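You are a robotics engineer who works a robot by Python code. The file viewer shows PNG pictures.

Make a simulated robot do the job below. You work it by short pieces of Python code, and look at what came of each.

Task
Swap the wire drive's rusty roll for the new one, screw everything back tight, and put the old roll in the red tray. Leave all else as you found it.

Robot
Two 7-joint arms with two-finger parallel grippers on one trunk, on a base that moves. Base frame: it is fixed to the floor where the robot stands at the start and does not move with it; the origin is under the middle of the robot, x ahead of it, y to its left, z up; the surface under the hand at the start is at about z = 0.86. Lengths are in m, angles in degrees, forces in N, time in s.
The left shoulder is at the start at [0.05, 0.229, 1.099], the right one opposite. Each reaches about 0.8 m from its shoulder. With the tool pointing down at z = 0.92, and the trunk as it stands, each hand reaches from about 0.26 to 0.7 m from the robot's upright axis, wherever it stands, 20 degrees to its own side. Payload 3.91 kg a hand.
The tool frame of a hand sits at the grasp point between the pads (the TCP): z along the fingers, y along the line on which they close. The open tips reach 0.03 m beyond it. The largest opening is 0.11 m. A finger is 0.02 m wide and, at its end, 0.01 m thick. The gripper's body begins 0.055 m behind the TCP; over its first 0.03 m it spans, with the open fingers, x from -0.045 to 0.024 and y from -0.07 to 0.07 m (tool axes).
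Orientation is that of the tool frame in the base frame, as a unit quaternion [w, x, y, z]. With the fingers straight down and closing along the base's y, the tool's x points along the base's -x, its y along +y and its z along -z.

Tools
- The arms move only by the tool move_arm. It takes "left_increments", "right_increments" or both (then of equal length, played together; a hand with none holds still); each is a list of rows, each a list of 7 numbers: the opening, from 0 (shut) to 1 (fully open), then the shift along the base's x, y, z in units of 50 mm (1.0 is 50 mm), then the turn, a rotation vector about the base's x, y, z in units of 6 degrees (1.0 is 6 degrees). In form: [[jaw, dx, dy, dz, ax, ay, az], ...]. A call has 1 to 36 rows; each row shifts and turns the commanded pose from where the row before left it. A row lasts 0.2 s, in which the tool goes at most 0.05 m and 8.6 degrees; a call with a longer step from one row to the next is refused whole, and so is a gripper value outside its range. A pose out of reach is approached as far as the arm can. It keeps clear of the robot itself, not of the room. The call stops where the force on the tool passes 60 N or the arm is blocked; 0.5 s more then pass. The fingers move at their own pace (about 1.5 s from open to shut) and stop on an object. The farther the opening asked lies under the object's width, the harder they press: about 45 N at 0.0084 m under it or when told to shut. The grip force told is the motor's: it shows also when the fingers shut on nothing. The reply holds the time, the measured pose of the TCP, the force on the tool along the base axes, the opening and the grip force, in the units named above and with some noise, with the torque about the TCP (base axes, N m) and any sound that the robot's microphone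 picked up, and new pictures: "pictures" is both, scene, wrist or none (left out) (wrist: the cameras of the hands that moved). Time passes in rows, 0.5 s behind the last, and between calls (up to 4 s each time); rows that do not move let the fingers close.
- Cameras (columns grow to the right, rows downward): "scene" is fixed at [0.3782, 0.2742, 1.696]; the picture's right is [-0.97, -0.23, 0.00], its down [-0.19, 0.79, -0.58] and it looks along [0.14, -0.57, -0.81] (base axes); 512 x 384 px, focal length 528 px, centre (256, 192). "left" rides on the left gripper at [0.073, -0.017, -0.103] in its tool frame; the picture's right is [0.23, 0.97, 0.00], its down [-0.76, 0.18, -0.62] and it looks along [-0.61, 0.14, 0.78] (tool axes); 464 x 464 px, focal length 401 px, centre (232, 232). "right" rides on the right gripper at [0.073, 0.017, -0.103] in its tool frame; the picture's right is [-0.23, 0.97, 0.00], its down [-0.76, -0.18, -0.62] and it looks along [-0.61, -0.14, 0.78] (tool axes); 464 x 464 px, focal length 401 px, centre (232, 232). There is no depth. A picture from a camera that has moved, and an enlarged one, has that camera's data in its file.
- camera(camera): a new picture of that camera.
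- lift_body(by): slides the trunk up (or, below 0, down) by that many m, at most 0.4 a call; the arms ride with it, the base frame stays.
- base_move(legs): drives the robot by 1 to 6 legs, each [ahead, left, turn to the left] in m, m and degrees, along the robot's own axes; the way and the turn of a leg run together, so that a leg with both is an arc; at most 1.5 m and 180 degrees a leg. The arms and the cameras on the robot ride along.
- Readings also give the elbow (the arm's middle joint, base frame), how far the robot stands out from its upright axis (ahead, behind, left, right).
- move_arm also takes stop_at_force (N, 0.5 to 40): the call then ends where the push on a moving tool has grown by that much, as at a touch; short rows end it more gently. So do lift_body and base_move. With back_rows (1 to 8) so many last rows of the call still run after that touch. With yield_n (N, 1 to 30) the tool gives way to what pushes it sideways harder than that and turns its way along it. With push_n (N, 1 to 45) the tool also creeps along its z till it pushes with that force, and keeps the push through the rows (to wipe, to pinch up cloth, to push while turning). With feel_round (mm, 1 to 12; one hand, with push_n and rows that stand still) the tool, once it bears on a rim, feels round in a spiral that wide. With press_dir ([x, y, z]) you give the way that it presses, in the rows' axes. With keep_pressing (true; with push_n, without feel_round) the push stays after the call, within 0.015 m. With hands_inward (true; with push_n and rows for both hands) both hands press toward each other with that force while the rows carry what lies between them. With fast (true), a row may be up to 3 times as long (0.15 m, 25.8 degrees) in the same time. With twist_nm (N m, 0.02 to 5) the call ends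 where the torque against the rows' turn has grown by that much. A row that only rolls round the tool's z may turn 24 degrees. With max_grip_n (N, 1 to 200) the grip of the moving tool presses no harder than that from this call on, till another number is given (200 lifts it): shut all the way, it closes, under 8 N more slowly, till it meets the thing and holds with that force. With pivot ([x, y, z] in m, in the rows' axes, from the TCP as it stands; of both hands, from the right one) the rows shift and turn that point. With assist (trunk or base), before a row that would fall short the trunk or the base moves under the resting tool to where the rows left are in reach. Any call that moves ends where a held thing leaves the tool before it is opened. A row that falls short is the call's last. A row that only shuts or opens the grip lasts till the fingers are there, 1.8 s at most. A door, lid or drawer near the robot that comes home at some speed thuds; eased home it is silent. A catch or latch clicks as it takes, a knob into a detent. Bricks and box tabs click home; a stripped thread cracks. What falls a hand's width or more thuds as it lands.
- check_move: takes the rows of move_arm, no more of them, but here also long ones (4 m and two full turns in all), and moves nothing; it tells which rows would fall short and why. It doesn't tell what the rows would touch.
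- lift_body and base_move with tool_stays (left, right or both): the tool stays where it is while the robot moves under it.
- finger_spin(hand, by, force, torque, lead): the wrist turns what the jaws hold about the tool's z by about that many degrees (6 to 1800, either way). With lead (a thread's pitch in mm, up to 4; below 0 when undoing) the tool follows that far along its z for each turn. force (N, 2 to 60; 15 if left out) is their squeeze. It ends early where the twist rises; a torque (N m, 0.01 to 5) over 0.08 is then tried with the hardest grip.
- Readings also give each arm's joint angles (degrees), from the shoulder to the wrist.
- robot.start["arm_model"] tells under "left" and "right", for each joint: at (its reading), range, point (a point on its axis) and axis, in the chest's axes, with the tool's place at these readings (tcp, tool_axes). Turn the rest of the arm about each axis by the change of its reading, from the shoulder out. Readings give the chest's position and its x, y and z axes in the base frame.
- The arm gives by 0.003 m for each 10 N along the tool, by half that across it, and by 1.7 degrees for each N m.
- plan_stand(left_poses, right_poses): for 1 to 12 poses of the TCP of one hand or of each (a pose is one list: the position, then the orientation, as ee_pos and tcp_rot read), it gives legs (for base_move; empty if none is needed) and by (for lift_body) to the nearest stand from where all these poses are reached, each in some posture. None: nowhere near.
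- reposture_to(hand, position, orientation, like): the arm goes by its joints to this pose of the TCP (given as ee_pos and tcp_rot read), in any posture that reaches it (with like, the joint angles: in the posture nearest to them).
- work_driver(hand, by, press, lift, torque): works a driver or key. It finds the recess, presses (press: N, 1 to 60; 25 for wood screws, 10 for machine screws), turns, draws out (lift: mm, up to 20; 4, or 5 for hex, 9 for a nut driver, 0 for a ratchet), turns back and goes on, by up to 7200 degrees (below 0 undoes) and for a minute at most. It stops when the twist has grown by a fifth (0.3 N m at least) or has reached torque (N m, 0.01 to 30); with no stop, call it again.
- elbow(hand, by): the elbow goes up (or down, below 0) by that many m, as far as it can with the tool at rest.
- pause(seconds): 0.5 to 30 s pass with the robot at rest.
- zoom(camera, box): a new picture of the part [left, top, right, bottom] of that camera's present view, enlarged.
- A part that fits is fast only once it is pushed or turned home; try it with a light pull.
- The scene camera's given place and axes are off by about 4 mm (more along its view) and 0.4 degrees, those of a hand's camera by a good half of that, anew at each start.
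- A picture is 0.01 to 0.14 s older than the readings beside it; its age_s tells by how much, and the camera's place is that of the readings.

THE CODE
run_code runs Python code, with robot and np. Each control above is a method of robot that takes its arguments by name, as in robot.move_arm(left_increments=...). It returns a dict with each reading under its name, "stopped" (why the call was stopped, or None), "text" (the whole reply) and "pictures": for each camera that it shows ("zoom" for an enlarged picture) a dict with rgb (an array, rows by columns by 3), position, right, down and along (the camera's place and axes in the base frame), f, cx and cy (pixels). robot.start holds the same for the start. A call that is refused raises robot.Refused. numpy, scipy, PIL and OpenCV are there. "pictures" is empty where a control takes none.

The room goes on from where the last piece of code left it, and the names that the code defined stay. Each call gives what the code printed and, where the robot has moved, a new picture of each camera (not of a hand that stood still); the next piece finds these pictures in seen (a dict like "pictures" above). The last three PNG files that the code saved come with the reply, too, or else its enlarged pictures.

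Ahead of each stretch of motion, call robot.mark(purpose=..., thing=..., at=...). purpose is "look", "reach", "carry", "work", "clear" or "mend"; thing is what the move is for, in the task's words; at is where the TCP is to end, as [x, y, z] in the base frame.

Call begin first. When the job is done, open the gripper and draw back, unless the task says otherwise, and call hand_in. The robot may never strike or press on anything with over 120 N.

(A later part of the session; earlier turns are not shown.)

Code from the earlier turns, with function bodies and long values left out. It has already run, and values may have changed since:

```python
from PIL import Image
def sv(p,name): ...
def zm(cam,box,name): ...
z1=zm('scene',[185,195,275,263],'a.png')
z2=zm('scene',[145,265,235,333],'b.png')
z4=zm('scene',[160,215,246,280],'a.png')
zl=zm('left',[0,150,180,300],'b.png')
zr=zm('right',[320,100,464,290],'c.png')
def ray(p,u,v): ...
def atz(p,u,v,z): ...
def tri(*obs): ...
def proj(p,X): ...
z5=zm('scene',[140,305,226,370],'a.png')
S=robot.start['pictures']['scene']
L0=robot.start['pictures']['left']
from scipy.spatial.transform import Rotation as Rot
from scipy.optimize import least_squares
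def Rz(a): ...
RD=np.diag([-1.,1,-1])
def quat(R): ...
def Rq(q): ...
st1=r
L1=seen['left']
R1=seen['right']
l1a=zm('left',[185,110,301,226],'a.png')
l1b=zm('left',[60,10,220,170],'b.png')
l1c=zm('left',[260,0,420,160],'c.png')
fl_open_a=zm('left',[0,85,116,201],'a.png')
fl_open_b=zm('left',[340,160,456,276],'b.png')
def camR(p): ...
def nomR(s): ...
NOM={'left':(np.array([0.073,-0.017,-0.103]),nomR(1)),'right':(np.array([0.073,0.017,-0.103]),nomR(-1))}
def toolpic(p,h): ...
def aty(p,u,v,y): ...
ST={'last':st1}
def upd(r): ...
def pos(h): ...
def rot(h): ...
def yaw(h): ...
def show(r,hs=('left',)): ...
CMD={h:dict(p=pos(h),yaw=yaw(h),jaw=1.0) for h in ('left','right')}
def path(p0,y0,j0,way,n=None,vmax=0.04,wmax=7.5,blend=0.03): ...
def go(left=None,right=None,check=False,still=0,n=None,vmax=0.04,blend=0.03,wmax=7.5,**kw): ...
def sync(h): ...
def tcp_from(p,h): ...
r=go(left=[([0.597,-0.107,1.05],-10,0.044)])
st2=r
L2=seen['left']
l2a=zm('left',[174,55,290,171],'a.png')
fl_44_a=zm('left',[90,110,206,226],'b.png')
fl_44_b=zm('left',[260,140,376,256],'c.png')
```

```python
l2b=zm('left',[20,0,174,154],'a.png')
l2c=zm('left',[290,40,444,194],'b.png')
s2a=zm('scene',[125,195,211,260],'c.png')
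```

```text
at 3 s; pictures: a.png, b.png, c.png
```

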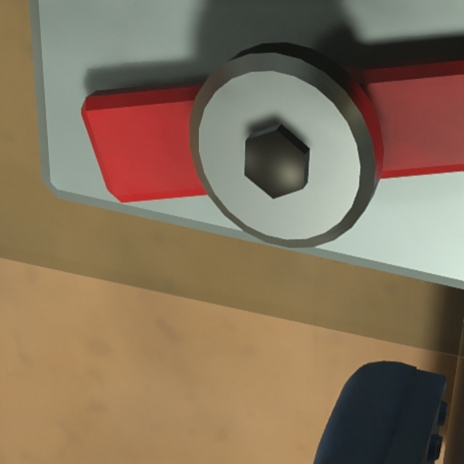

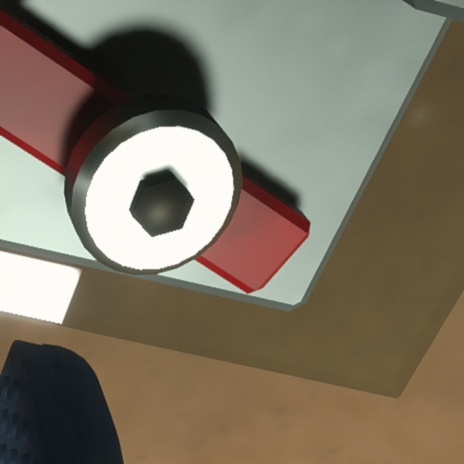

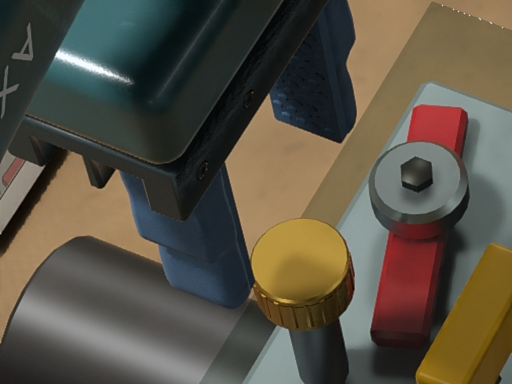

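```python
import cv2
from scipy.ndimage import map_coordinates, gaussian_filter
def edge_pts(p,c,ra,rb=None,ang=0,band=8,n=72,sign=0,arc=None,chan=None):
    """edge points near an ellipse (centre c, radii ra, rb) in picture p"""
    rb=rb or ra; im=p['rgb'].astype(float); g=gaussian_filter(im.mean(2) if chan is None else im@np.array(chan,float),1.0)
    out=[];ca,sa=np.cos(np.radians(ang)),np.sin(np.radians(ang))
    ts=np.linspace(0,360,n,endpoint=False) if arc is None else np.concatenate([np.arange(a,b,360/n) for a,b in arc])
    for t in np.radians(ts):
        e=np.array([ra*np.cos(t),rb*np.sin(t)]);nn=np.array([np.cos(t)/ra,np.sin(t)/rb]);nn/=np.linalg.norm(nn)
        M=np.array([[ca,-sa],[sa,ca]]);e=M@e+c;nn=M@nn
        s=np.arange(-band,band+.01,.25);q=e+s[:,None]*nn
        if q.min()<0 or q[:,0].max()>g.shape[1]-1 or q[:,1].max()>g.shape[0]-1: continue
        d=np.gradient(map_coordinates(g,[q[:,1],q[:,0]],order=1));d=np.abs(d) if sign==0 else sign*d
        out.append(q[np.argmax(gaussian_filter(d,2))]+0.5)
    return np.array(out)
def clean(pts,tol=2.0):
    k=np.ones(len(pts),bool)
    for th in (4*tol,2*tol,tol,tol):
        (cx,cy),(a,b),an=cv2.fitEllipse(pts[k].astype(np.float32));an=np.radians(an)
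        q=(pts-[cx,cy])@np.array([[np.cos(an),-np.sin(an)],[np.sin(an),np.cos(an)]])
        e=(np.hypot(q[:,0]/(a/2),q[:,1]/(b/2))-1)*(a+b)/4;k=np.abs(e)<th
    return pts[k]
def draw(p,ptsl,name,sc=1):
    im=cv2.resize(p['rgb'],None,fx=sc,fy=sc,interpolation=cv2.INTER_CUBIC)
    for pts,col in zip(ptsl,[(0,255,0),(255,0,255),(0,200,255),(255,0,0),(0,0,255)]*4):
        for u,v in np.atleast_2d(pts): cv2.circle(im,(int(u*sc),int(v*sc)),1,col,-1)
    Image.fromarray(im).save(name)
STATES={};PO=[];CO=[];FO=[];PT={};CI={}
def state(name,h,pic,rd=None):
    p,R=tcp_from(pic,h); m=[(p,R)]
    if rd is not None: m.append((np.array(rd[h+'_ee_pos']),Rq(rd[h+'_tcp_rot'])))
    STATES[name]=dict(h=h,m=m)
state('L0','left',L0,robot.start);state('L1','left',L1,st1);state('L2','left',L2,st2)
state('R0','right',robot.start['pictures']['right'],robot.start);state('R1','right',R1,st1)
# finger corners: (camera, state, picture, u, v, gap, sign x, sign y)
FO+=[('left',None,fl_open_a,269,69,.1101,1,-1),('left',None,fl_open_a,273,276,.1101,-1,-1),('left',None,fl_open_b,162,46,.1101,1,1),('left',None,fl_open_b,74,213,.1101,-1,1),
     ('left',None,fl_44_a,313,57,.0436,1,-1),('left',None,fl_44_b,138,51,.0436,1,1),('scene','L2',s2a,340,142,.0436,1,-1),('scene','L2',s2a,273,114,.0436,-1,-1)]
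def po(name,*obs):
    for o in obs: PO.append((name,)+o)
    if name not in PT: PT[name]=tri(*[o[2:5] for o in PO if o[0]==name])[0]
po('pinL',('S',z2,374,281),('L0',zl,277,290),('L1',l1c,361.5,115))
po('pinR',('S',z1,412,157),('L1',l1b,80,153))
po('tubeLi',('S',z2,223,206),('L0',zl,226,323))
po('tubeLo',('S',z5,161,167),('L0',zl,373,363),('L1',l1c,452,307))
po('tubeRi',('S',z1,222,191),('L1',l1b,241,336))
po('tubeRo',('S',z1,296,54),('R0',zr,238,324))
po('hexR',('S',z4,209,52),('L2',l2b,276,165),('L1',L1,172.5,182.5))
po('hexL',('S',z2,98,87),('L2',l2c,161,205),('L1',L1,316.3,174))
po('bolt1',('S',z5,392,298),('L0',zl,402,129));po('bolt2',('S',z5,99,169),('L0',zl,345,284))
po('gFR',('S',z1,75,3),('L1',L1,118,217.5));po('gNR',('S',z1,467,145),('L1',l1b,9,90))
def co(name,stn,p,pts,init=None):
    CO.append((name,stn,p,pts))
    if name not in CI: CI[name]=np.array(init,float)
e1=clean(edge_pts(l1a,(236,393),70,58,sign=-1));e2=clean(edge_pts(l2a,(233,249),126,119,sign=-1))
co('nut','L1',l1a,e1,[0.6,-0.108,0.985,0.012]);co('nut','L2',l2a,e2)
e3=clean(edge_pts(l1b,(337,279),71,67,band=5));co('capR','L1',l1b,e3,[0.524,-0.135,0.962,0.015])
e4=clean(edge_pts(z4,(397,155),57,50,band=5));co('capR','S',z4,e4)
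e5=clean(edge_pts(z4,(93,141),48,41,band=4));co('nut','S',z4,e5)
CAL={}
def mk(p,t,R): return dict(position=t,right=R[:,0],down=R[:,1],along=R[:,2],f=p['f'],cx=p['cx'],cy=p['cy'],rgb=p['rgb'])
def ex(v): return Rot.from_rotvec(v).as_matrix()
EXTRA=[]
def BA(verbose=True):
    sn=list(STATES);pn=list(PT);cn=list(CI)
    def un(x):
        d={};i=0
        for k in ('scene','left','right'): d[k]=x[i:i+6];i+=6
        d['fin']=x[i:i+3];i+=3
        for k in sn: d['s',k]=x[i:i+6];i+=6
        for k in pn: d['p',k]=x[i:i+3];i+=3
        for k in cn: d['c',k]=x[i:i+4];i+=4
        return d
    def build(d):
        mt={h:(NOM[h][0]+NOM[h][1]@d[h][:3],NOM[h][1]@ex(d[h][3:])) for h in ('left','right')}
        cams={'S':(S['position']+camR(S)@d['scene'][:3],camR(S)@ex(d['scene'][3:]))};tp={}
        for k in sn:
            p0,R0=STATES[k]['m'][0];p=p0+d['s',k][:3];R=ex(d['s',k][3:])@R0;tp[k]=(p,R);t,Rm=mt[STATES[k]['h']]
            cams[k]=(p+R@t,R@Rm)
        return mt,cams,tp
    def res(x,lab=None):
        d=un(x);mt,cams,tp=build(d);o=[]
        def add(n,v):
            o.append(np.atleast_1d(v))
            if lab is not None: lab.append((n,np.atleast_1d(v)))
        add('scene',d['scene']/[.004,.004,.008,.006,.006,.006])
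        for h in ('left','right'): add(h,d[h]/[.0022,.0022,.0045,.0035,.0035,.0035])
        add('fin',(d['fin']-[0.01,0.001,0.03])/[.001,.001,.0007])
        for k in sn:
            for p0,R0 in STATES[k]['m']: add(k,np.r_[(tp[k][0]-p0)/.0007,Rot.from_matrix(tp[k][1]@R0.T).as_rotvec()/.002])
        for cam,k,p,u,v,g,sx,sy in FO:
            X=np.array([sx*d['fin'][0],sy*(g/2+d['fin'][1]),d['fin'][2]])
            if cam=='scene': add('fS',(proj(mk(p,*cams['S']),tp[k][0]+tp[k][1]@X)-[u,v])/2.5)
            else: add('f'+cam,(proj(mk(p,*mt[cam]),X)-[u,v])/2.0)
        for n,k,p,u,v in PO: add(n+k,(proj(mk(p,*cams[k]),d['p',n])-[u,v])/(1.7 if p['f']>600 else 0.9))
        for n,k,p,pts in CO:
            c=d['c',n];t,R=cams[k];D=np.c_[(pts[:,0]-p['cx'])/p['f'],(pts[:,1]-p['cy'])/p['f'],np.ones(len(pts))]@R.T
            lam=(c[2]-t[2])/D[:,2];X=t+D*lam[:,None]
            add(n+k,(np.linalg.norm(X[:,:2]-c[:2],axis=1)-c[3])/lam*p['f']/(0.35*np.sqrt(len(pts))))
        for n,f in EXTRA: add(n,f(d,tp))
        return np.concatenate(o)
    x0=np.concatenate([np.zeros(18),[0.01,0.001,0.03],np.zeros(6*len(sn))]+[PT[k] for k in pn]+[CI[k] for k in cn])
    s=least_squares(res,x0,x_scale=1e-3,loss='soft_l1',f_scale=2);d=un(s.x);sd=un(np.sqrt(np.diag(np.linalg.pinv(s.jac.T@s.jac))))
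    CAL['mt'],CAL['cams'],CAL['tp']=build(d);CAL['d']=d
    for k in pn: PT[k]=d['p',k]
    for k in cn: CI[k]=d['c',k]
    lab=[];res(s.x,lab)
    print('cost',s.cost,'bad:',[(n,np.round(np.abs(v).max(),1)) for n,v in lab if np.abs(v).max()>2.2])
    if verbose:
        for k in d:
            if k[0]!='s' or k=='scene': print(k,d[k],'+-',sd[k][:3]*1000)
BA()
for k in ('L2',):
    p,R=CAL['tp'][k];print(p,'nut in tool',R.T@(CI['nut'][:3]-p))
draw(l2a,[e2],'a.png');draw(z4,[e4,e5],'b.png');draw(l1b,[e3],'c.png')
```

```text
cost 38.81217971606823 bad: [('L2', np.float64(2.2))]
scene [ 0.0003 -0.0025 -0.0006  0.0009  0.0047 -0.0063] +- [2.8992 2.7032 2.8359]
left [ 0.0016  0.0005  0.0052 -0.0026  0.0022 -0.0034] +- [0.4115 0.58   0.8114]
right [ 0.0002 -0.0004 -0.0002  0.0004  0.0002 -0.0001] +- [2.1189 1.5236 4.4184]
fin [0.0097 0.0008 0.03  ] +- [0.0963 0.2062 0.6765]
('p', 'pinL') [ 0.5059 -0.0047  0.9835] +- [0.6523 0.5428 1.3328]
('p', 'pinR') [ 0.4775 -0.173   0.9816] +- [0.8618 1.6995 3.671 ]
('p', 'tubeLi') [ 0.5574 -0.0283  0.9504] +- [0.9745 0.8056 1.8989]
('p', 'tubeLo') [0.566  0.0255 0.9505] +- [0.8227 0.6811 1.4752]
('p', 'tubeRi') [ 0.5328 -0.1658  0.9529] +- [1.0386 1.2259 2.8255]
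('p', 'tubeRo') [ 0.5249 -0.2199  0.9508] +- [1.0493 2.0617 3.1632]
('p', 'hexR') [ 0.5807 -0.1606  0.9581] +- [0.9176 0.8848 2.3741]
('p', 'hexL') [ 0.5993 -0.0501  0.9579] +- [0.8006 0.5639 1.4945]
('p', 'bolt1') [0.5149 0.0179 0.8678] +- [1.1118 0.932  2.541 ]
('p', 'bolt2') [0.6034 0.0026 0.868 ] +- [1.3045 0.969  2.5864]
('p', 'gFR') [ 0.5873 -0.2029  0.9799] +- [1.2926 1.6455 2.7896]
('p', 'gNR') [ 0.4635 -0.1816  0.9803] +- [0.8127 2.1183 4.3556]
('c', 'nut') [ 0.5921 -0.1055  0.9956  0.0125] +- [0.6967 0.4294 1.2428]
('c', 'capR') [ 0.5184 -0.1334  0.9736  0.0155] +- [0.6277 0.5419 1.536 ]
[ 0.5986 -0.1072  1.0504] nut in tool [0.0065 0.0005 0.0548]
at 3 s; pictures: a.png, b.png, c.png
```

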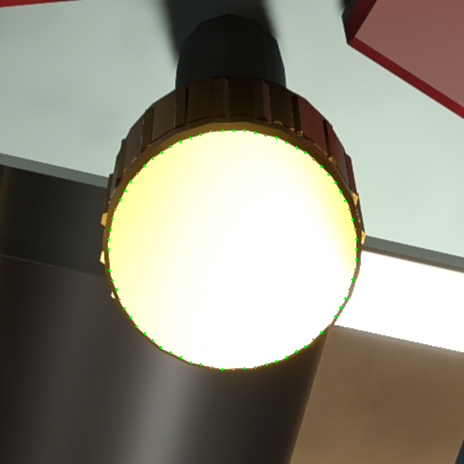

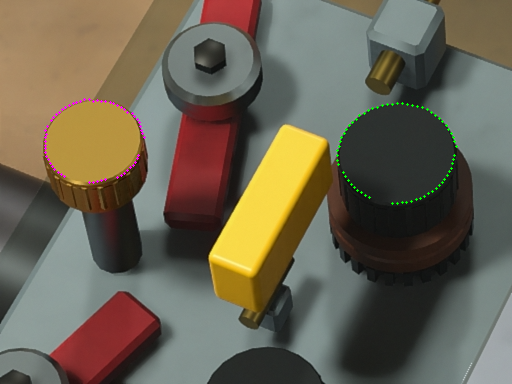

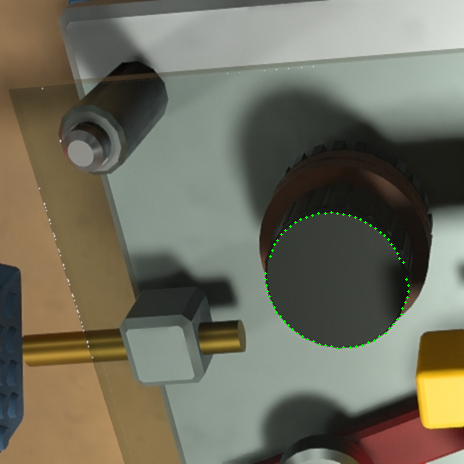

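```python
def cp(p,k): return mk(p,*CAL['cams'][k])
print('handle',tri((cp(z4,'S'),285,124),(cp(l1a,'L1'),84,190)),tri((cp(z4,'S'),209,260),(cp(l1a,'L1'),360,171)))
def rebase(h,k):
    p,R=CAL['tp'][k]; print('cmd offset',p-CMD[h]['p']); CMD[h]['p']=p.copy()
rebase('left','L2')
NUT=CI['nut'][:3].copy()
robot.mark(purpose='reach',thing="brass thumb nut of the guard",at=[NUT[0],NUT[1],1.0135])
r=go(left=[([NUT[0],NUT[1],1.0135],-10,0.038)],vmax=0.02)
st3=r
l3a=zm('left',[150,110,300,260],'a.png')
s3a=zm('scene',[135,205,221,270],'b.png')
```

```text
handle (array([ 0.5435, -0.1191,  1.0016]), [0.0, 0.0]) (array([ 0.5509, -0.0765,  1.001 ]), [0.0001, 0.0001])
cmd offset [ 0.0016 -0.0002  0.0004]
t 4.8 stopped: None
left [0.5924, -0.1064, 1.0143] yaw -10.2 z [-0.0038  0.0023 -1.    ] F [-0.6, -0.2, -0.2] T [0.01, 0.0, -0.03] gap 0.0377 grip 0.0 J [104.5, 29.8, -89.0, 100.0, -76.0, 96.0, -91.8]
   | left joints allow a turn about the tool's z of: [80.0, -290.0]
at 5 s; pictures: scene, left, a.png, b.png
```

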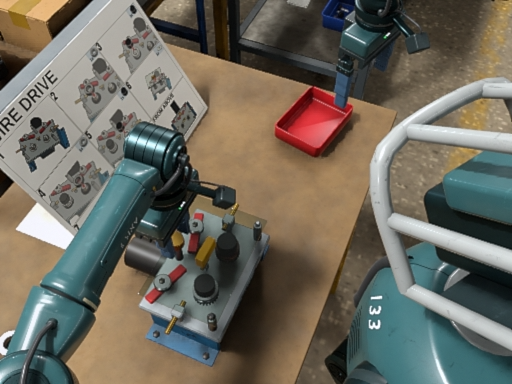

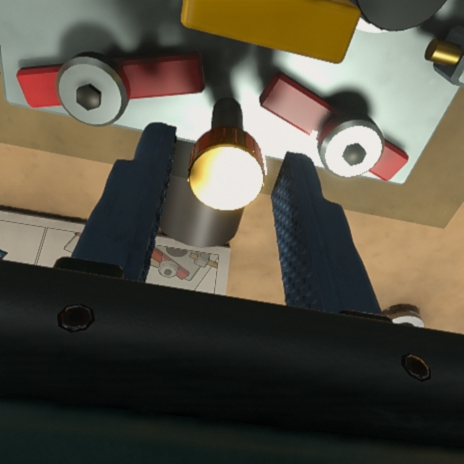

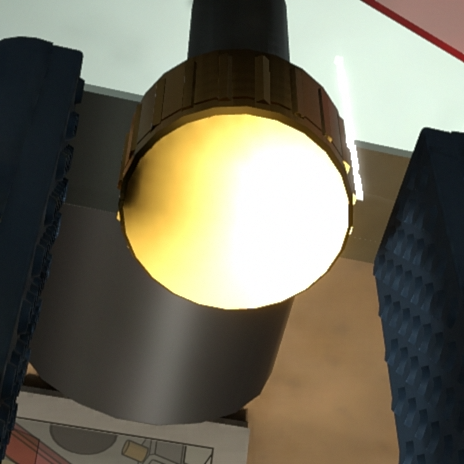

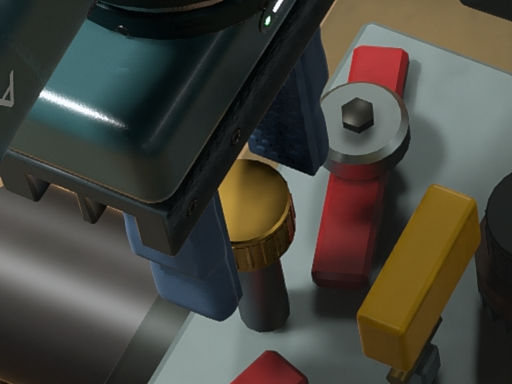

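```python
L3=seen['left'];state('L3','left',L3,st3)
e=clean(edge_pts(l3a,(236,211),113,97,sign=-1,arc=[(-140,160)]));co('nut','L3',l3a,e)
FO+=[('left',None,l3a,83.5,52,.0377,1,-1),('left',None,l3a,422,127,.0377,1,1),('scene','L3',s3a,313,177,.0377,1,-1),('scene','L3',s3a,248,149,.0377,-1,-1)]
def circ_px(p,k,c,n=72):
    t=np.linspace(0,2*np.pi,n,endpoint=False);return proj(cp(p,k),np.c_[c[0]+c[3]*np.cos(t),c[1]+c[3]*np.sin(t),np.full(n,c[2])])
def auto_edge(p,k,c,band=6,**kw):
    (cx,cy),(a,b),an=cv2.fitEllipse(circ_px(p,k,c).astype(np.float32))
    return clean(edge_pts(p,(cx-.5,cy-.5),a/2,b/2,an,band=band,**kw),1.5)
po('hexR',('L3',L3,88.7,97.5));po('hexL',('L3',L3,354.3,155))
BA(False)
l3b=zm('left',[35,35,151,151],'a.png');l3c=zm('left',[295,90,411,206],'b.png')
co('washR','L2',l2b,clean(edge_pts(l2b,(280,154),87,78,55,sign=-1)),[0.5807,-0.1606,0.955,0.011])
co('washL','L2',l2c,clean(edge_pts(l2c,(160,198),79,67,-40,sign=-1)),[0.5993,-0.0501,0.955,0.011])
ea=auto_edge(l3b,'L3',CI['washR'],10,sign=-1);eb=auto_edge(l3c,'L3',CI['washL'],10,sign=-1)
co('washR','L3',l3b,ea);co('washL','L3',l3c,eb)
BA()
p,R=CAL['tp']['L3'];print(p,R[:,2],'nut in tool',R.T@(CI['nut'][:3]-p))
draw(l3b,[ea],'a.png');draw(l3c,[eb],'b.png');draw(l3a,[e],'c.png')
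```

```text
cost 43.635302023135495 bad: [('L2', np.float64(2.2))]
cost 50.232921668850366 bad: []
scene [-0.     -0.0027 -0.0002  0.0009  0.0048 -0.0059] +- [2.883  2.6917 2.6644]
left [ 0.0018  0.0002  0.0052 -0.0041  0.0012 -0.0038] +- [0.3532 0.5522 0.7385]
right [ 0.0001 -0.0003 -0.0001  0.0002  0.0001 -0.0001] +- [2.1159 1.5081 4.4155]
fin [0.0097 0.0008 0.03  ] +- [0.0906 0.1613 0.6763]
('p', 'pinL') [ 0.5063 -0.0049  0.9835] +- [0.5644 0.4773 1.1973]
('p', 'pinR') [ 0.4778 -0.1732  0.9816] +- [0.8046 1.6606 3.5574]
('p', 'tubeLi') [ 0.5577 -0.0285  0.9506] +- [0.8802 0.7561 1.7701]
('p', 'tubeLo') [0.5663 0.0253 0.9505] +- [0.7062 0.5876 1.3085]
('p', 'tubeRi') [ 0.5332 -0.1661  0.9529] +- [0.954  1.1665 2.665 ]
('p', 'tubeRo') [ 0.5251 -0.22    0.9509] +- [0.9843 2.05   3.1363]
('p', 'hexR') [ 0.5812 -0.1609  0.9576] +- [0.7918 0.7646 2.1272]
('p', 'hexL') [ 0.5997 -0.0504  0.9579] +- [0.6309 0.4653 1.2517]
('p', 'bolt1') [0.5152 0.0177 0.8679] +- [1.0335 0.8598 2.3841]
('p', 'bolt2') [0.6037 0.0024 0.8683] +- [1.1937 0.8953 2.4011]
('p', 'gFR') [ 0.5875 -0.203   0.9801] +- [1.2035 1.6047 2.674 ]
('p', 'gNR') [ 0.4638 -0.1818  0.9803] +- [0.7577 2.0834 4.2532]
('c', 'nut') [ 0.5924 -0.1057  0.9957  0.0124] +- [0.5252 0.333  1.0203]
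('c', 'capR') [ 0.5187 -0.1335  0.9736  0.0155] +- [0.5083 0.4607 1.3125]
('c', 'washR') [ 0.5813 -0.1612  0.9541  0.012 ] +- [0.722  0.6287 1.823 ]
('c', 'washL') [ 0.6002 -0.0499  0.9543  0.012 ] +- [0.8126 0.6314 1.7193]
[ 0.5919 -0.1058  1.0147] [-0.0015  0.0022 -1.    ] nut in tool [-0.0005  0.0002  0.0189]
at 5 s; pictures: a.png, b.png, c.png
```

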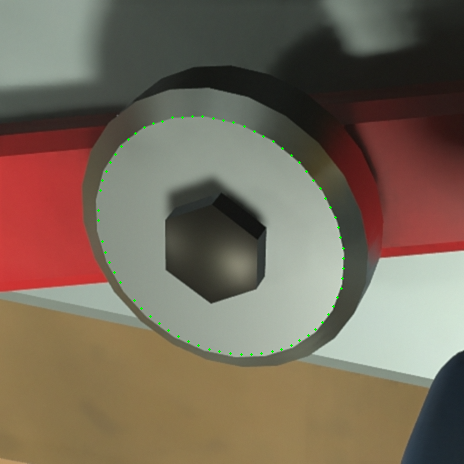

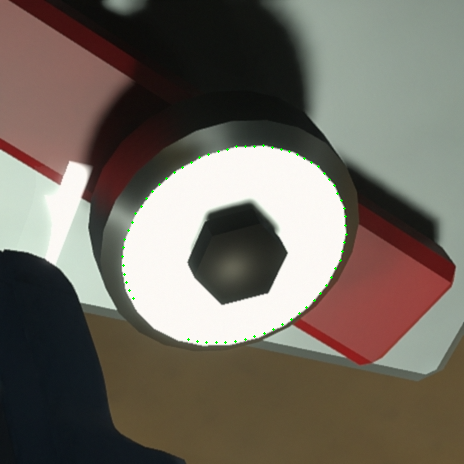

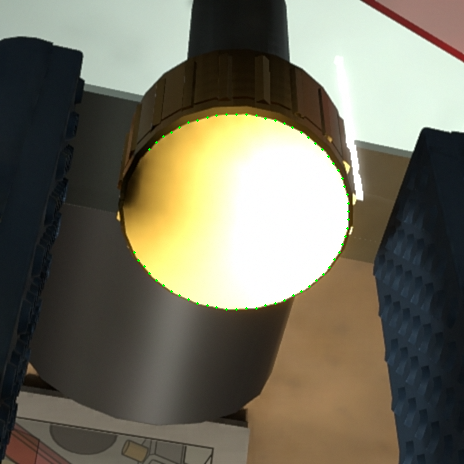

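```python
rebase('left','L3'); NUT=CI['nut'][:3].copy(); NUT_GRIP=CMD['left']['p'].copy()
robot.mark(purpose='work',thing="brass thumb nut of the guard: unscrew",at=[NUT[0],NUT[1],1.02])
r=upd(robot.finger_spin(hand='left',by=-1800,force=25,torque=1.0,lead=-1.0)); show(r); st4=r
```

```text
cmd offset [-0.0002 -0.0003  0.0012]
t 45.8 stopped: it has come off its thread and is still held
left [0.5919, -0.1058, 1.0215] yaw -100.0 z [-0.0036 -0.0082 -1.    ] F [1.2, -0.3, -0.3] T [0.02, 0.01, 0.0] gap 0.0243 grip 21.4 J [122.9, 27.3, -111.2, 99.8, -61.9, 80.8, 172.3]
   | fingers rolled: -1170.0
   | strokes: 7
   | stopped: it has come off its thread and is still held
at 46 s; pictures: scene, left
```

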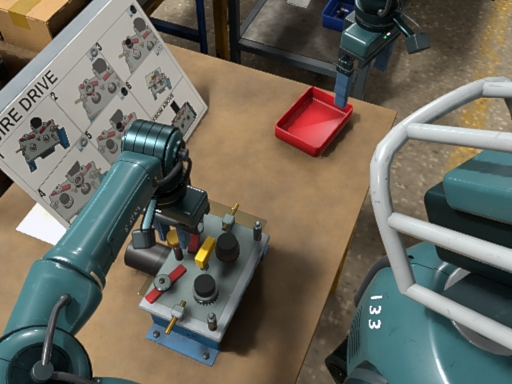

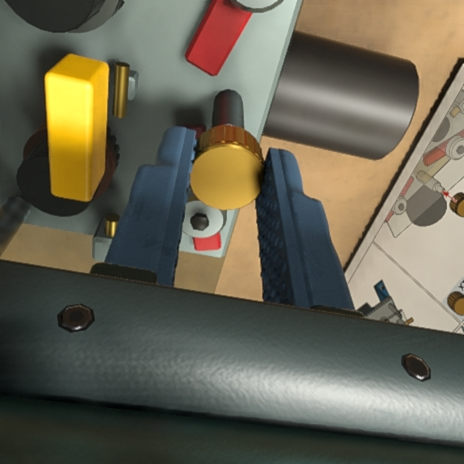

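```python
L4=seen['left'];state('L4','left',L4,st4)
CMD['left'].update(p=pos('left'),yaw=260.0)
l4a=zm('left',[150,110,300,260],'a.png')
l4b=zm('left',[0,40,190,230],'b.png')
s4a=zm('scene',[135,205,221,270],'c.png')
```

```text
at 46 s; pictures: a.png, b.png, c.png
```

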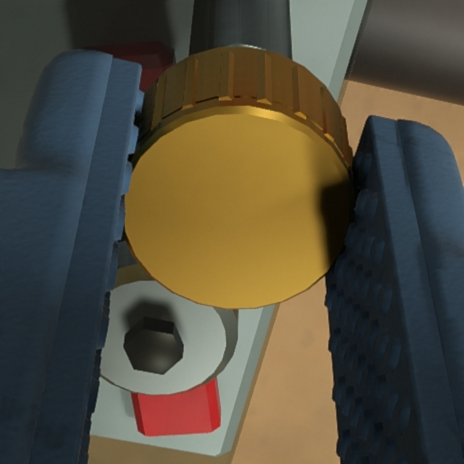

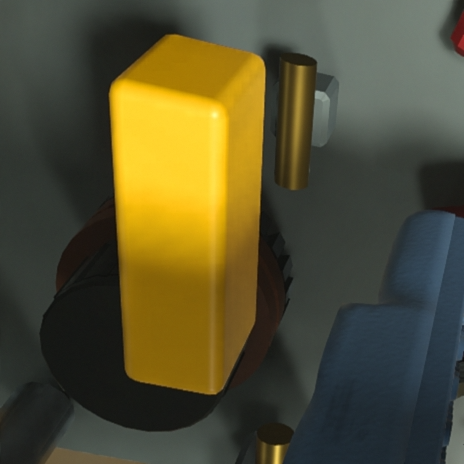

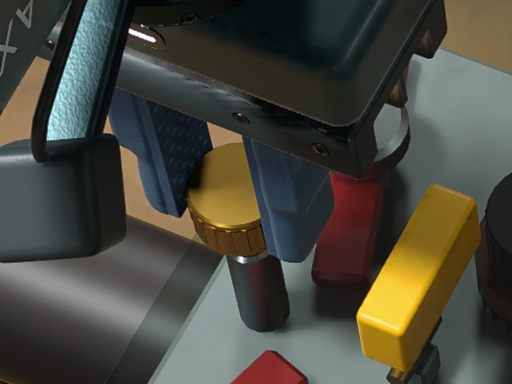

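```python
FO+=[('left',None,l4a,142,64,.0243,1,-1),('left',None,l4a,367,115,.0243,1,1)]
po('hexR',('L4',l4a,153,348));po('tubeRi',('L4',l4b,274,433))
po('tubeMl',('L4',l4b,297,60),('S',z4,249,319),('L1',l1a,277,32))
BA(False)
ec=edge_pts(l4b,(135,350),97,80,15,band=8,arc=[(25,100),(150,200)],sign=1)
draw(l4b,[circ_px(l4b,'L4',CI['capR']),ec],'a.png')
draw(l4a,[circ_px(l4a,'L4',CI['washR'])],'b.png')
def circ_tool(p,h,pts,rad,z0=0.02):
    P=mk(p,*CAL['mt'][h]);D=np.c_[(pts[:,0]-p['cx'])/p['f'],(pts[:,1]-p['cy'])/p['f'],np.ones(len(pts))]@camR(P).T
    def f(c):
        X=P['position']+D*((c[2]-P['position'][2])/D[:,2])[:,None];return np.linalg.norm(X[:,:2]-c[:2],axis=1)-rad
    s=least_squares(f,[0,0,z0],x_scale=1e-3);return s.x,s.fun.std()
e=clean(edge_pts(l4a,(236,212),112,96,band=4,arc=[(30,170),(-130,-50)]))
print('nut in hand',circ_tool(l4a,'left',e,CI['nut'][3]))
print(CAL['d']['left'],CI,CAL['tp']['L4'][0],CAL['tp']['L4'][1][:,2],PT['pinL'],PT['pinR'])
# handle box fit
def boxpts(c,yw,l,w,z0,z1):
    return np.array([np.r_[c[:2],0]+Rz(yw)@[a*w/2,b*l/2,z] for z in (z0,z1) for a,b in ((-1,-1),(1,-1),(1,1),(-1,1))])
sil={'L4':(l4b,[(110,110),(116,240),(124,365),(140,383),(200,393),(235,370),(256,315),(264,80),(240,50),(185,35),(150,47),(122,74)]),
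     'L1':(l1a,[(75,115),(81,175),(100,191),(340,175),(362,155),(360,100),(354,62),(330,41),(100,57),(78,80)]),
     'S':(z4,[(275,140),(215,246),(212,277),(232,301),(275,286),(322,193),(331,158),(308,131)])}
from scipy.spatial import ConvexHull
def f(x):
    o=[]
    for k,(p,pts) in sil.items():
        H=ConvexHull(proj(cp(p,k),boxpts(x[:2],x[2],x[3],x[4],x[5],x[6]))).equations
        o+=[(H[:,:2]@q+H[:,2]).max() for q in pts]
    return o
s=least_squares(f,[0.541,-0.097,-9.6,0.046,0.013,0.98,1.001],x_scale=[1e-3,1e-3,1,1e-3,1e-3,1e-3,1e-3]);HB=s.x;print(HB,np.std(s.fun))
nv=Rz(-9.6)@[1,0,0];tv=Rz(-9.6)@[0,1,0]
NUT_T=np.array([0.715,0.075])
rebase('left','L4');NUT_OFF=CMD['left']['p'].copy()
way=[(NUT_OFF+[0,0,0.04],260,None),([*NUT_T,1.03],185,None),([*NUT_T,0.905],170,None)]
CMD['left']['jaw']=0.0
go(left=way,check=True,blend=0.02)
```

```text
cost 53.712248950532135 bad: []
nut in hand (array([-0.    ,  0.0001,  0.0182]), np.float64(0.00011617536682569489))
[ 0.0017  0.0002  0.0051 -0.0042  0.0015 -0.0038] {'nut': array([ 0.5923, -0.1056,  0.9957,  0.0125]), 'capR': array([ 0.5186, -0.1335,  0.9734,  0.0155]), 'washR': array([ 0.5811, -0.161 ,  0.9542,  0.012 ]), 'washL': array([ 0.6001, -0.0498,  0.9543,  0.012 ])} [ 0.5922 -0.1061  1.0222] [-0.0025 -0.0083 -1.    ] [ 0.5062 -0.0048  0.9835] [ 0.4778 -0.1732  0.9812]
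[ 0.541  -0.0969 -9.6198  0.0431  0.013   0.9819  1.003 ] 1.5600697854419407
cmd offset [ 0.0003 -0.0003  0.0007]
16 every row is in reach
at 46 s; pictures: scene, a.png, b.png
```

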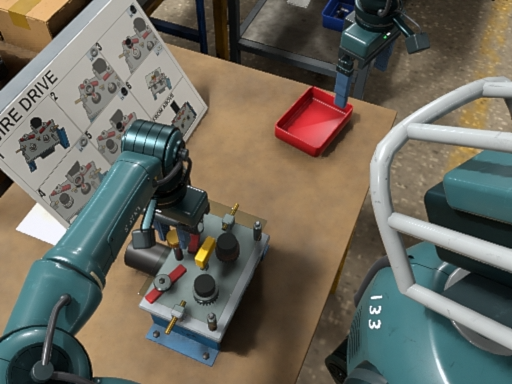

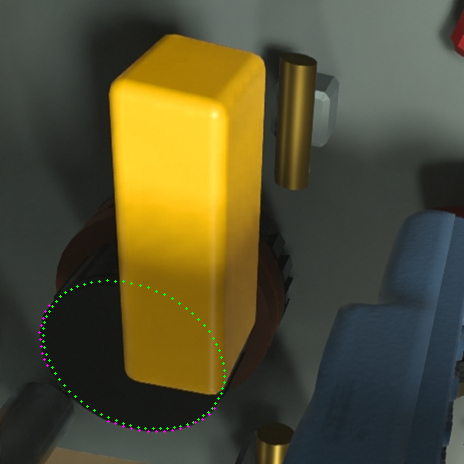

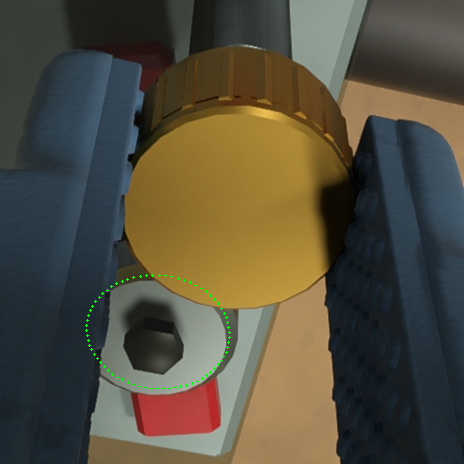

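```python
robot.mark(purpose='carry',thing="brass thumb nut, to the table",at=[*NUT_T,0.892])
r=go(left=way,blend=0.02)
r=go(left=[([*NUT_T,0.885],None,None)],n=8,stop_at_force=3)
st5=r
```

```text
t 47.1 stopped: stopped in row 4 (left hand): the held thing left the tool; the commanded pose is now the measured one
left [0.6189, -0.0675, 1.0546] yaw -115.6 z [-0.0085 -0.0053 -0.9999] F [0.4, 0.2, 0.7] T [0.02, -0.03, -0.03] gap 0.0001 grip 33.7 J [124.1, 34.3, -108.1, 98.8, -61.9, 88.1, 151.3]
   | left joints allow a turn about the tool's z of: [330.0, -40.0]
   | stopped in row 4 (left hand): the held thing left the tool; the commanded pose is now the measured one
t 57.3 stopped: stopped in row 8 (left hand): the force on the tool changed by as much as was asked; the commanded pose now lies on the row's line, as far along as the tool got
left [0.7106, 0.0704, 0.8899] yaw -115.4 z [-0.0078 -0.0026 -1.    ] F [0.5, 0.4, 0.5] T [0.04, 0.0, 0.01] gap 0.0001 grip 33.1 J [110.6, 56.2, -120.6, 101.0, -80.6, 74.9, 132.4]
   | left joints allow a turn about the tool's z of: [300.0, -40.0]
   | stopped in row 8 (left hand): the force on the tool changed by as much as was asked; the commanded pose now lies on the row's line, as far along as the tool got
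at 57 s; pictures: scene, left
```

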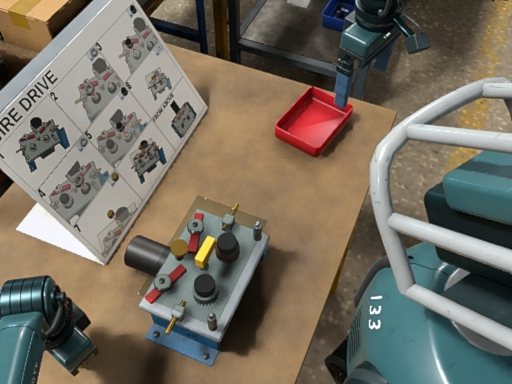

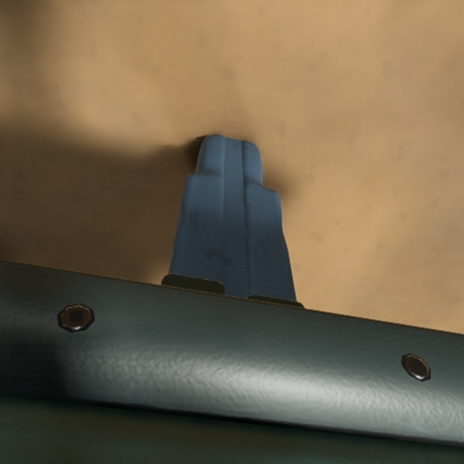

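```python
L5=seen['left'];state('L5','left',L5,st5)
s5a=zm('scene',[135,205,221,270],'a.png')
fl_0=zm('left',[170,115,290,235],'b.png')
print(st5['text'])
draw(s5a,[circ_px(s5a,'S',CI['nut'])],'c.png',2)
```

```text
time: 57.3
left_ee_pos: [0.7106, 0.0704, 0.8899]
left_tcp_rot: [-0.001, 0.845, 0.534, -0.004]
left_ft_force: [0.5, 0.4, 0.5]
left_wrist_torque: [0.04, 0.0, 0.01]
left_finger_gap: 0.0001
left_grasp_force: 33.1
left_joint angles: [110.6, 56.2, -120.6, 101.0, -80.6, 74.9, 132.4]
left_elbow: [0.585, 0.3345, 1.1545]
right_ee_pos: [0.3583, -0.4263, 1.104]
right_tcp_rot: [0.0, 0.237, 0.971, 0.0]
right_ft_force: [0.0, -0.4, 0.1]
right_wrist_torque: [0.0, -0.03, 0.01]
right_finger_gap: 0.11
right_grasp_force: 0.0
right_joint angles: [-16.8, 127.7, 35.1, 109.4, -51.9, 89.6, -143.5]
right_elbow: [0.058, -0.4579, 1.2854]
left joints allow a turn about the tool's z of: [300.0, -40.0]
trunk travel left (down, up): [-0.319, 0.184]
robot x, y, heading: [0.1618, 0.0145, -27.3]
stands out: [0.518, 0.295, 0.548, 0.542]
chest position: [0.1639, 0.0136, 1.0998]
chest axes: [[0.8883, -0.4593, 0.0], [0.4593, 0.8883, 0.0], [0.0, 0.0, 1.0]]
stopped in row 8 (left hand): the force on the tool changed by as much as was asked; the commanded pose now lies on the row's line, as far along as the tool got
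at 57 s; pictures: a.png, b.png, c.png
```

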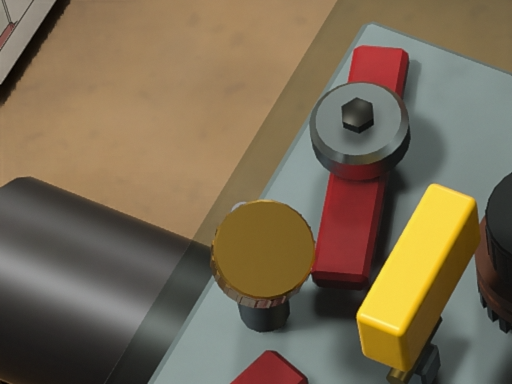

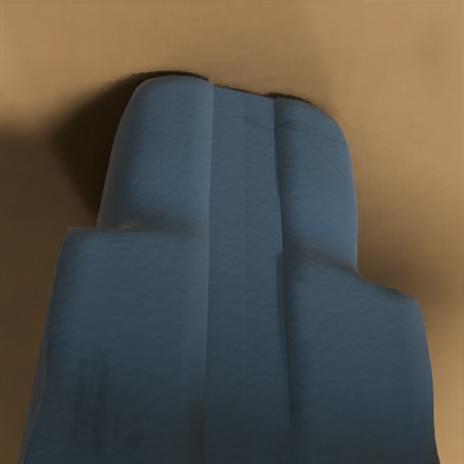

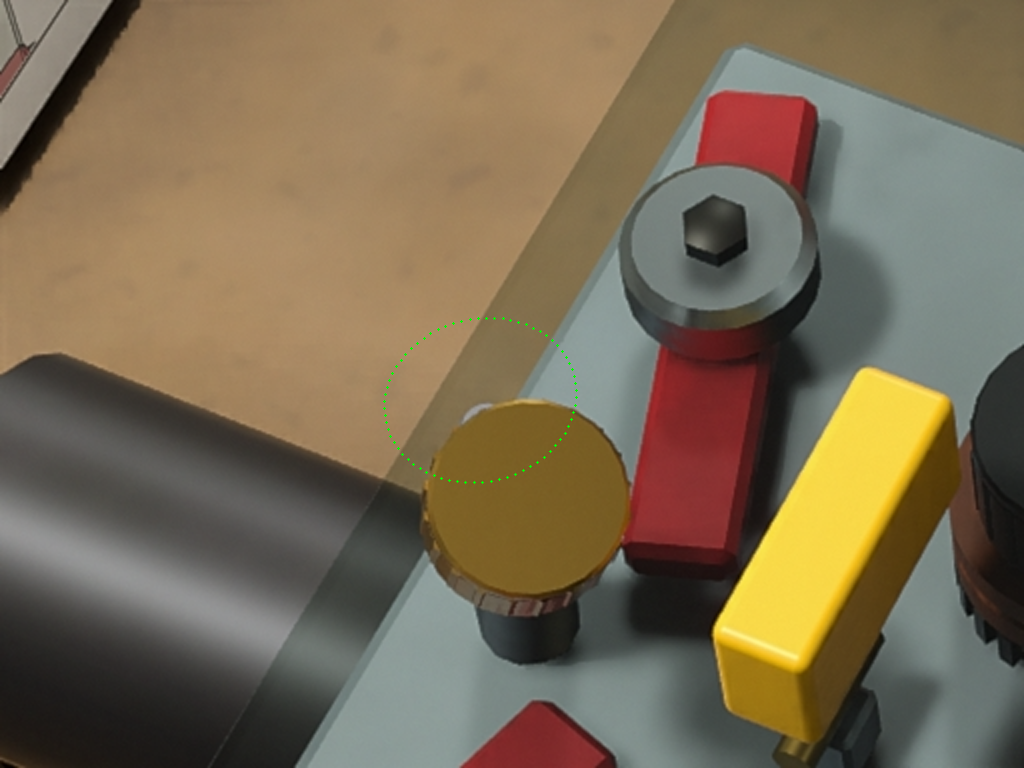

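```python
e5a=clean(edge_pts(s5a,(263,249),50,48,band=4,chan=[1,0.3,-1.3],sign=-1),1.0)
def circ3(obs,rad,x0):
    def f(x):
        n=np.r_[x[3:5],1];n/=np.linalg.norm(n);o=[]
        for P,pts in obs:
            D=np.c_[(pts[:,0]-P['cx'])/P['f'],(pts[:,1]-P['cy'])/P['f'],np.ones(len(pts))]@camR(P).T
            X=P['position']+D*(((x[:3]-P['position'])@n)/(D@n))[:,None];o.append((np.linalg.norm(X-x[:3],axis=1)-rad)*1e4)
        if len(obs)==1: o.append([(x[2]-x0[2])*1e4])
        return np.concatenate(o)
    s=least_squares(f,x0,x_scale=[1e-3]*3+[.05,.05]);n=np.r_[s.x[3:5],1];return s.x[:3],n/np.linalg.norm(n),s.fun.std()
print(circ3([(cp(s5a,'S'),e5a)],0.0127,[0.584,-0.093,0.999,-0.15,0.25]))
print(circ3([(cp(s5a,'S'),e5a)],0.0125,[0.584,-0.093,0.999,-0.15,0.25]))
print([ (z,proj(cp(s5a,'S'),[NUT[0],NUT[1],z])) for z in (0.982,0.986,0.988,0.99)])
draw(s5a,[e5a],'a.png',2)
print(np.array(path(NUT_OFF,260,0.0,way,blend=0.02)[0])[:5])
```

```text
(array([ 0.5806, -0.0912,  0.9991]), array([-0.2496,  0.3463,  0.9043]), np.float64(2.0706079527339183))
(array([ 0.5805, -0.0911,  0.9993]), array([-0.2488,  0.4468,  0.8594]), np.float64(2.2863010341263856))
[(0.982, array([246.1404, 226.0684])), (0.986, array([244.3837, 218.3763])), (0.988, array([243.5001, 214.5074])), (0.99, array([242.6131, 210.6232]))]
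[[ 0.      0.      0.      0.3372  0.      0.      0.    ]
 [ 0.      0.1272  0.1875  0.4078  0.      0.     -0.6472]
 [ 0.      0.2301  0.3391 -0.0386  0.      0.     -1.1708]
 [ 0.      0.2301  0.3391 -0.0603  0.      0.     -1.1708]
 [ 0.      0.2301  0.3391 -0.0603  0.      0.     -1.1708]]
at 57 s; pictures: a.png
```

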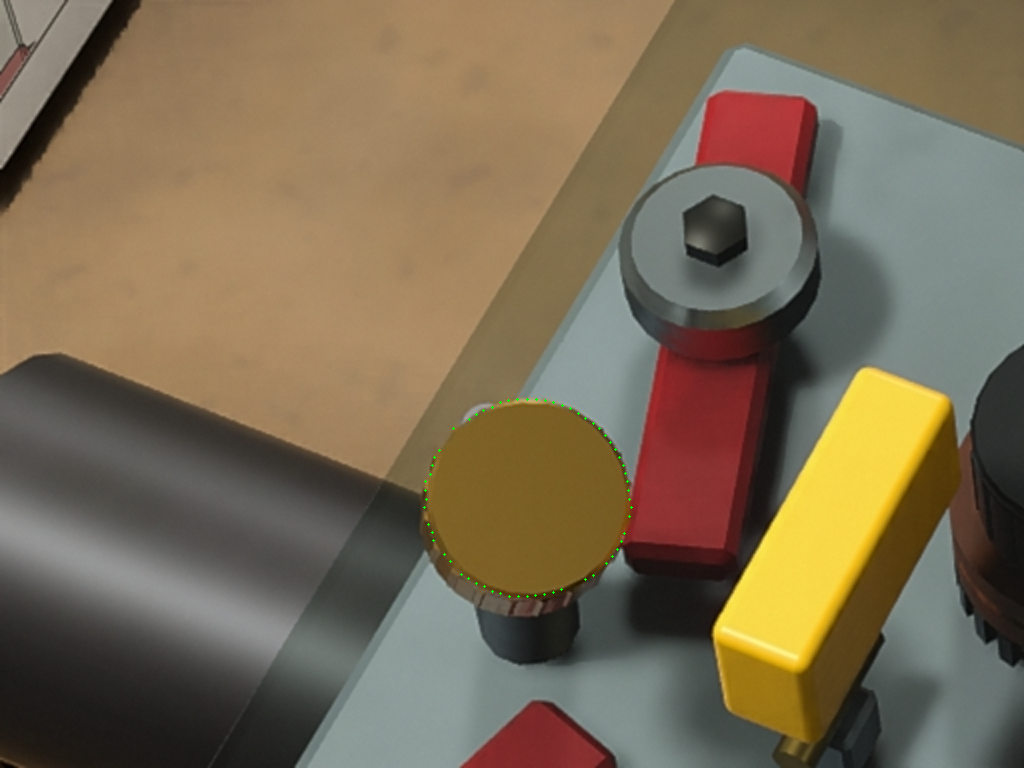

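```python
def Rof(y,t): return ex([t[0],t[1],0])@Rz(y)@RD
def tilt_of(up):
    up=np.asarray(up)/np.linalg.norm(up);a=np.cross([0,0,1],up);s=np.linalg.norm(a)
    return (a*(np.arcsin(s)/s if s>1e-9 else 1))[:2]
def path(c,way,n=None,vmax=0.04,wmax=7.5,blend=0.03):
    P=[np.r_[c['p'],c['yaw'],c['jaw'],c.get('t',(0,0))]]
    for w in way:
        p,y,g=w[:3];t=w[3] if len(w)>3 else P[-1][5:7]
        P.append(np.r_[P[-1][:3] if p is None else p,P[-1][3] if y is None else y,P[-1][4] if g is None else g/0.11,t])
    P=np.array(P)
    ln=lambda a,b:max(np.linalg.norm((b-a)[:3])/vmax,np.hypot(b[3]-a[3],np.degrees(np.linalg.norm((b-a)[5:7])))/wmax,1e-6)
    Q=[P[0]]
    for i in range(1,len(P)-1):
        a,b,c_=P[i-1],P[i],P[i+1]
        fa=min(0.45,blend/max(np.linalg.norm((b-a)[:3]),1e-6));fc=min(0.45,blend/max(np.linalg.norm((c_-b)[:3]),1e-6))
        A=b+(a-b)*fa;C=b+(c_-b)*fc
        for t in np.linspace(0,1,9): Q.append((1-t)**2*A+2*t*(1-t)*b+t*t*C)
    Q.append(P[-1]);Q=np.array(Q)
    s=np.r_[0,np.cumsum([ln(Q[i],Q[i+1]) for i in range(len(Q)-1)])]
    if n is None: n=max(2,int(np.ceil(s[-1]+1.7)))
    w=np.ones(n)
    if n>=4: w[0]=w[-1]=0.38;w[1]=w[-2]=0.78
    elif n==3: w[0]=w[-1]=0.6
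    u=np.r_[0,np.cumsum(w)]/w.sum()*s[-1]
    X=np.stack([np.interp(u,s,Q[:,k]) for k in range(7)],1);D=np.diff(X,axis=0);Rs=[Rof(x[3],x[5:7]) for x in X]
    return [[float(np.clip(X[i+1,4],0,1)),*map(float,D[i,:3]/0.05),*map(float,Rot.from_matrix(Rs[i+1]@Rs[i].T).as_rotvec(degrees=True)/6)] for i in range(n)],P[-1]
class Halt(Exception): pass
def sync(h):
    t=tilt_of(-rot(h)[:,2]);M=ex([-t[0],-t[1],0])@rot(h)@RD.T;y=np.degrees(np.arctan2(M[1,0],M[0,0]));y+=360*round((CMD[h]['yaw']-y)/360)
    CMD[h].update(p=pos(h),yaw=y,t=t)
def go(left=None,right=None,check=False,still=0,n=None,vmax=0.04,blend=0.03,wmax=7.5,**kw):
    W={h:w for h,w in (('left',left),('right',right)) if w is not None}
    mk_=lambda h,n:path(CMD[h],W[h],n=n,vmax=vmax,blend=blend,wmax=wmax)
    if n is None: n=max(len(mk_(h,None)[0]) for h in W)
    A={};E={}
    for h in W:
        rows,E[h]=mk_(h,n); rows+= [[rows[-1][0],0,0,0,0,0,0]]*still; A[h+'_increments']=rows
    if check:
        t=robot.check_move(**A)['text'];print(n,t); return t.startswith('every')
    r=upd(robot.move_arm(**A,**kw))
    for h in W:
        CMD[h]=dict(p=E[h][:3].copy(),yaw=E[h][3],jaw=E[h][4],t=E[h][5:7].copy())
        if r['stopped'] or 'push_n' in kw or 'yield_n' in kw: sync(h)
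    show(r,W.keys())
    if r['stopped'] and ('left the tool' in r['stopped'] or not any(k in kw for k in ('stop_at_force','push_n','twist_nm'))): raise Halt(r['stopped'])
    return r
sync('left')
dn=np.array([-0.62,0.785,0]);ax=dn*np.sin(np.radians(20))+np.array([0,0,np.cos(np.radians(20))]);top=np.array([0.5806,-0.0912,0.9995])
pre=top+ax*0.052
way=[([0.70,0.06,1.0],205,0.036,(0,0)),([0.61,-0.02,1.07],155,0.036,tilt_of(ax)*0.6),(pre,128.5,0.036,tilt_of(ax))]
if go(left=way,check=True,blend=0.05):
    robot.mark(purpose='mend',thing="brass thumb nut that slipped onto the guard",at=list(pre))
    st6=go(left=way,blend=0.05)
    l6a=zm('left',[160,45,310,195],'a.png')
```

```text
18 every row is in reach
t 61.1 stopped: None
left [0.5715, -0.0763, 1.0501] yaw 128.2 z [ 0.2111 -0.2646 -0.941 ] F [-0.4, -0.3, -0.5] T [0.02, -0.01, 0.01] gap 0.0365 grip 0.1 J [121.5, 41.8, -98.6, 120.9, -79.7, 77.4, 54.6]
   | left joints allow a turn about the tool's z of: [220.0, -120.0]
at 61 s; pictures: scene, left, a.png
```

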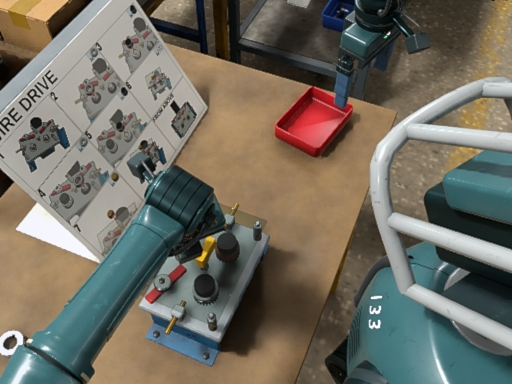

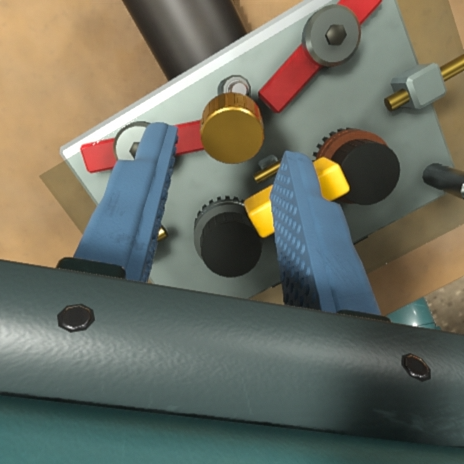

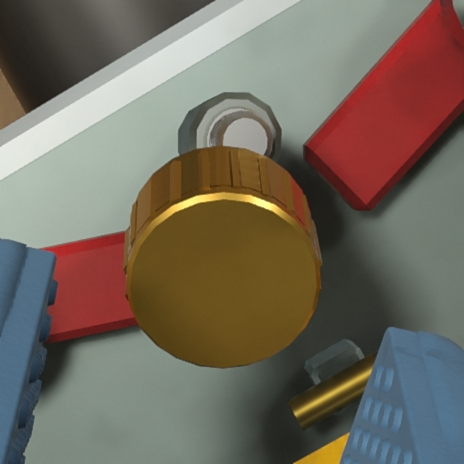

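```python
L6=seen['left'];state('L6','left',L6,st6)
l6b=zm('left',[310,115,426,231],'b.png');l6c=zm('left',[285,0,425,140],'c.png');l6d=zm('left',[170,180,286,296],'d.png')
po('tubeMl',('L6',l6a,297,414))
BA(False)
ea=auto_edge(l6b,'L6',CI['capR'],8,sign=1);eb=auto_edge(l6c,'L6',CI['washR'],5)
co('capR','L6',l6b,ea);co('capR','L4',l4b,ec)
co('capL','L1',l1c,clean(edge_pts(l1c,(117,283),71,68,band=4,arc=[(90,380)]),1.2),[0.532,-0.055,0.9735,0.0155])
ed=auto_edge(l6d,'L6',CI['capL'],8);co('capL','L6',l6d,ed)
co('capL','S',z2,clean(edge_pts(z2,(337,102),58,52,band=4),1.2))
FO+=[('left',None,l6a,57.5,253.5,.0365,1,-1),('left',None,l6a,387,326.5,.0365,1,1)]
BA()
draw(l6b,[ea,circ_px(l6b,'L6',CI['capR'])],'b.png');draw(l6d,[ed,circ_px(l6d,'L6',CI['capL'])],'c.png')
e6=clean(edge_pts(l6a,(223,283),93,82,band=4,chan=[1,0.3,-1.3],sign=-1),1.5)
top,ax,sd=circ3([(cp(s5a,'S'),e5a),(cp(l6a,'L6'),e6)],0.0125,[0.5806,-0.0912,0.999,-0.22,0.28]);print(top,ax,np.degrees(np.arccos(ax[2])),sd)
p,R=CAL['tp']['L6'];print('nut in tool',R.T@(top-p),R.T@ax)
print('stud',tri((cp(l6a,'L6'),245,138),(cp(s5a,'S'),242,209.5)))
draw(l6a,[e6],'a.png')
```

```text
cost 58.14105739572459 bad: []
cost 112.567928963597 bad: [('capRL6', np.float64(3.6))]
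scene [-0.     -0.0037 -0.0023 -0.0002  0.005  -0.0061] +- [2.627  2.6179 2.3421]
left [ 0.0014  0.0005  0.0052 -0.0028  0.0037 -0.0029] +- [0.3024 0.5301 0.6662]
right [ 0.0001 -0.0003 -0.0002  0.0003  0.0001 -0.0001] +- [2.1145 1.4983 4.4141]
fin [0.0097 0.0008 0.0299] +- [0.0853 0.1133 0.643 ]
('p', 'pinL') [ 0.5062 -0.0046  0.9834] +- [0.4597 0.4034 1.0994]
('p', 'pinR') [ 0.4776 -0.173   0.982 ] +- [0.7015 1.5164 3.2164]
('p', 'tubeLi') [ 0.5578 -0.0282  0.9503] +- [0.7656 0.7076 1.6938]
('p', 'tubeLo') [0.5663 0.0257 0.9505] +- [0.5668 0.4975 1.2194]
('p', 'tubeRi') [ 0.5337 -0.1666  0.9504] +- [0.3874 0.6016 1.2283]
('p', 'tubeRo') [ 0.525  -0.22    0.9509] +- [0.9318 2.0349 3.1069]
('p', 'hexR') [ 0.5807 -0.1603  0.9587] +- [0.3728 0.5297 1.1992]
('p', 'hexL') [ 0.5997 -0.0501  0.9578] +- [0.4847 0.3917 1.1676]
('p', 'bolt1') [0.5151 0.0182 0.8678] +- [0.8795 0.7869 2.2557]
('p', 'bolt2') [0.6038 0.0029 0.8678] +- [1.0379 0.8285 2.2948]
('p', 'gFR') [ 0.5876 -0.2031  0.98  ] +- [1.1304 1.5614 2.5833]
('p', 'gNR') [ 0.4636 -0.1816  0.9807] +- [0.66   1.8873 3.8237]
('p', 'tubeMl') [ 0.5476 -0.0869  0.9503] +- [0.3292 0.3175 1.0872]
('c', 'nut') [ 0.5925 -0.1056  0.9957  0.0125] +- [0.358  0.2709 0.9101]
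('c', 'capR') [ 0.5185 -0.1333  0.974   0.0155] +- [0.2949 0.3188 0.9172]
('c', 'washR') [ 0.5813 -0.161   0.9541  0.012 ] +- [0.5897 0.5774 1.7246]
('c', 'washL') [ 0.6002 -0.0496  0.9543  0.0121] +- [0.7049 0.5777 1.6539]
('c', 'capL') [ 0.5322 -0.0545  0.9733  0.0158] +- [0.2923 0.2731 0.9217]
[ 0.5802 -0.0905  1.0008] [-0.2753  0.3964  0.8758] 28.85769055722997 2.910620890783698
nut in tool [-0.0008  0.0018  0.0521] [-0.1557 -0.0316 -0.9873]
stud (array([ 0.5924, -0.1056,  0.9909]), [0.0002, 0.0002])
at 61 s; pictures: b.png, c.png, a.png
```

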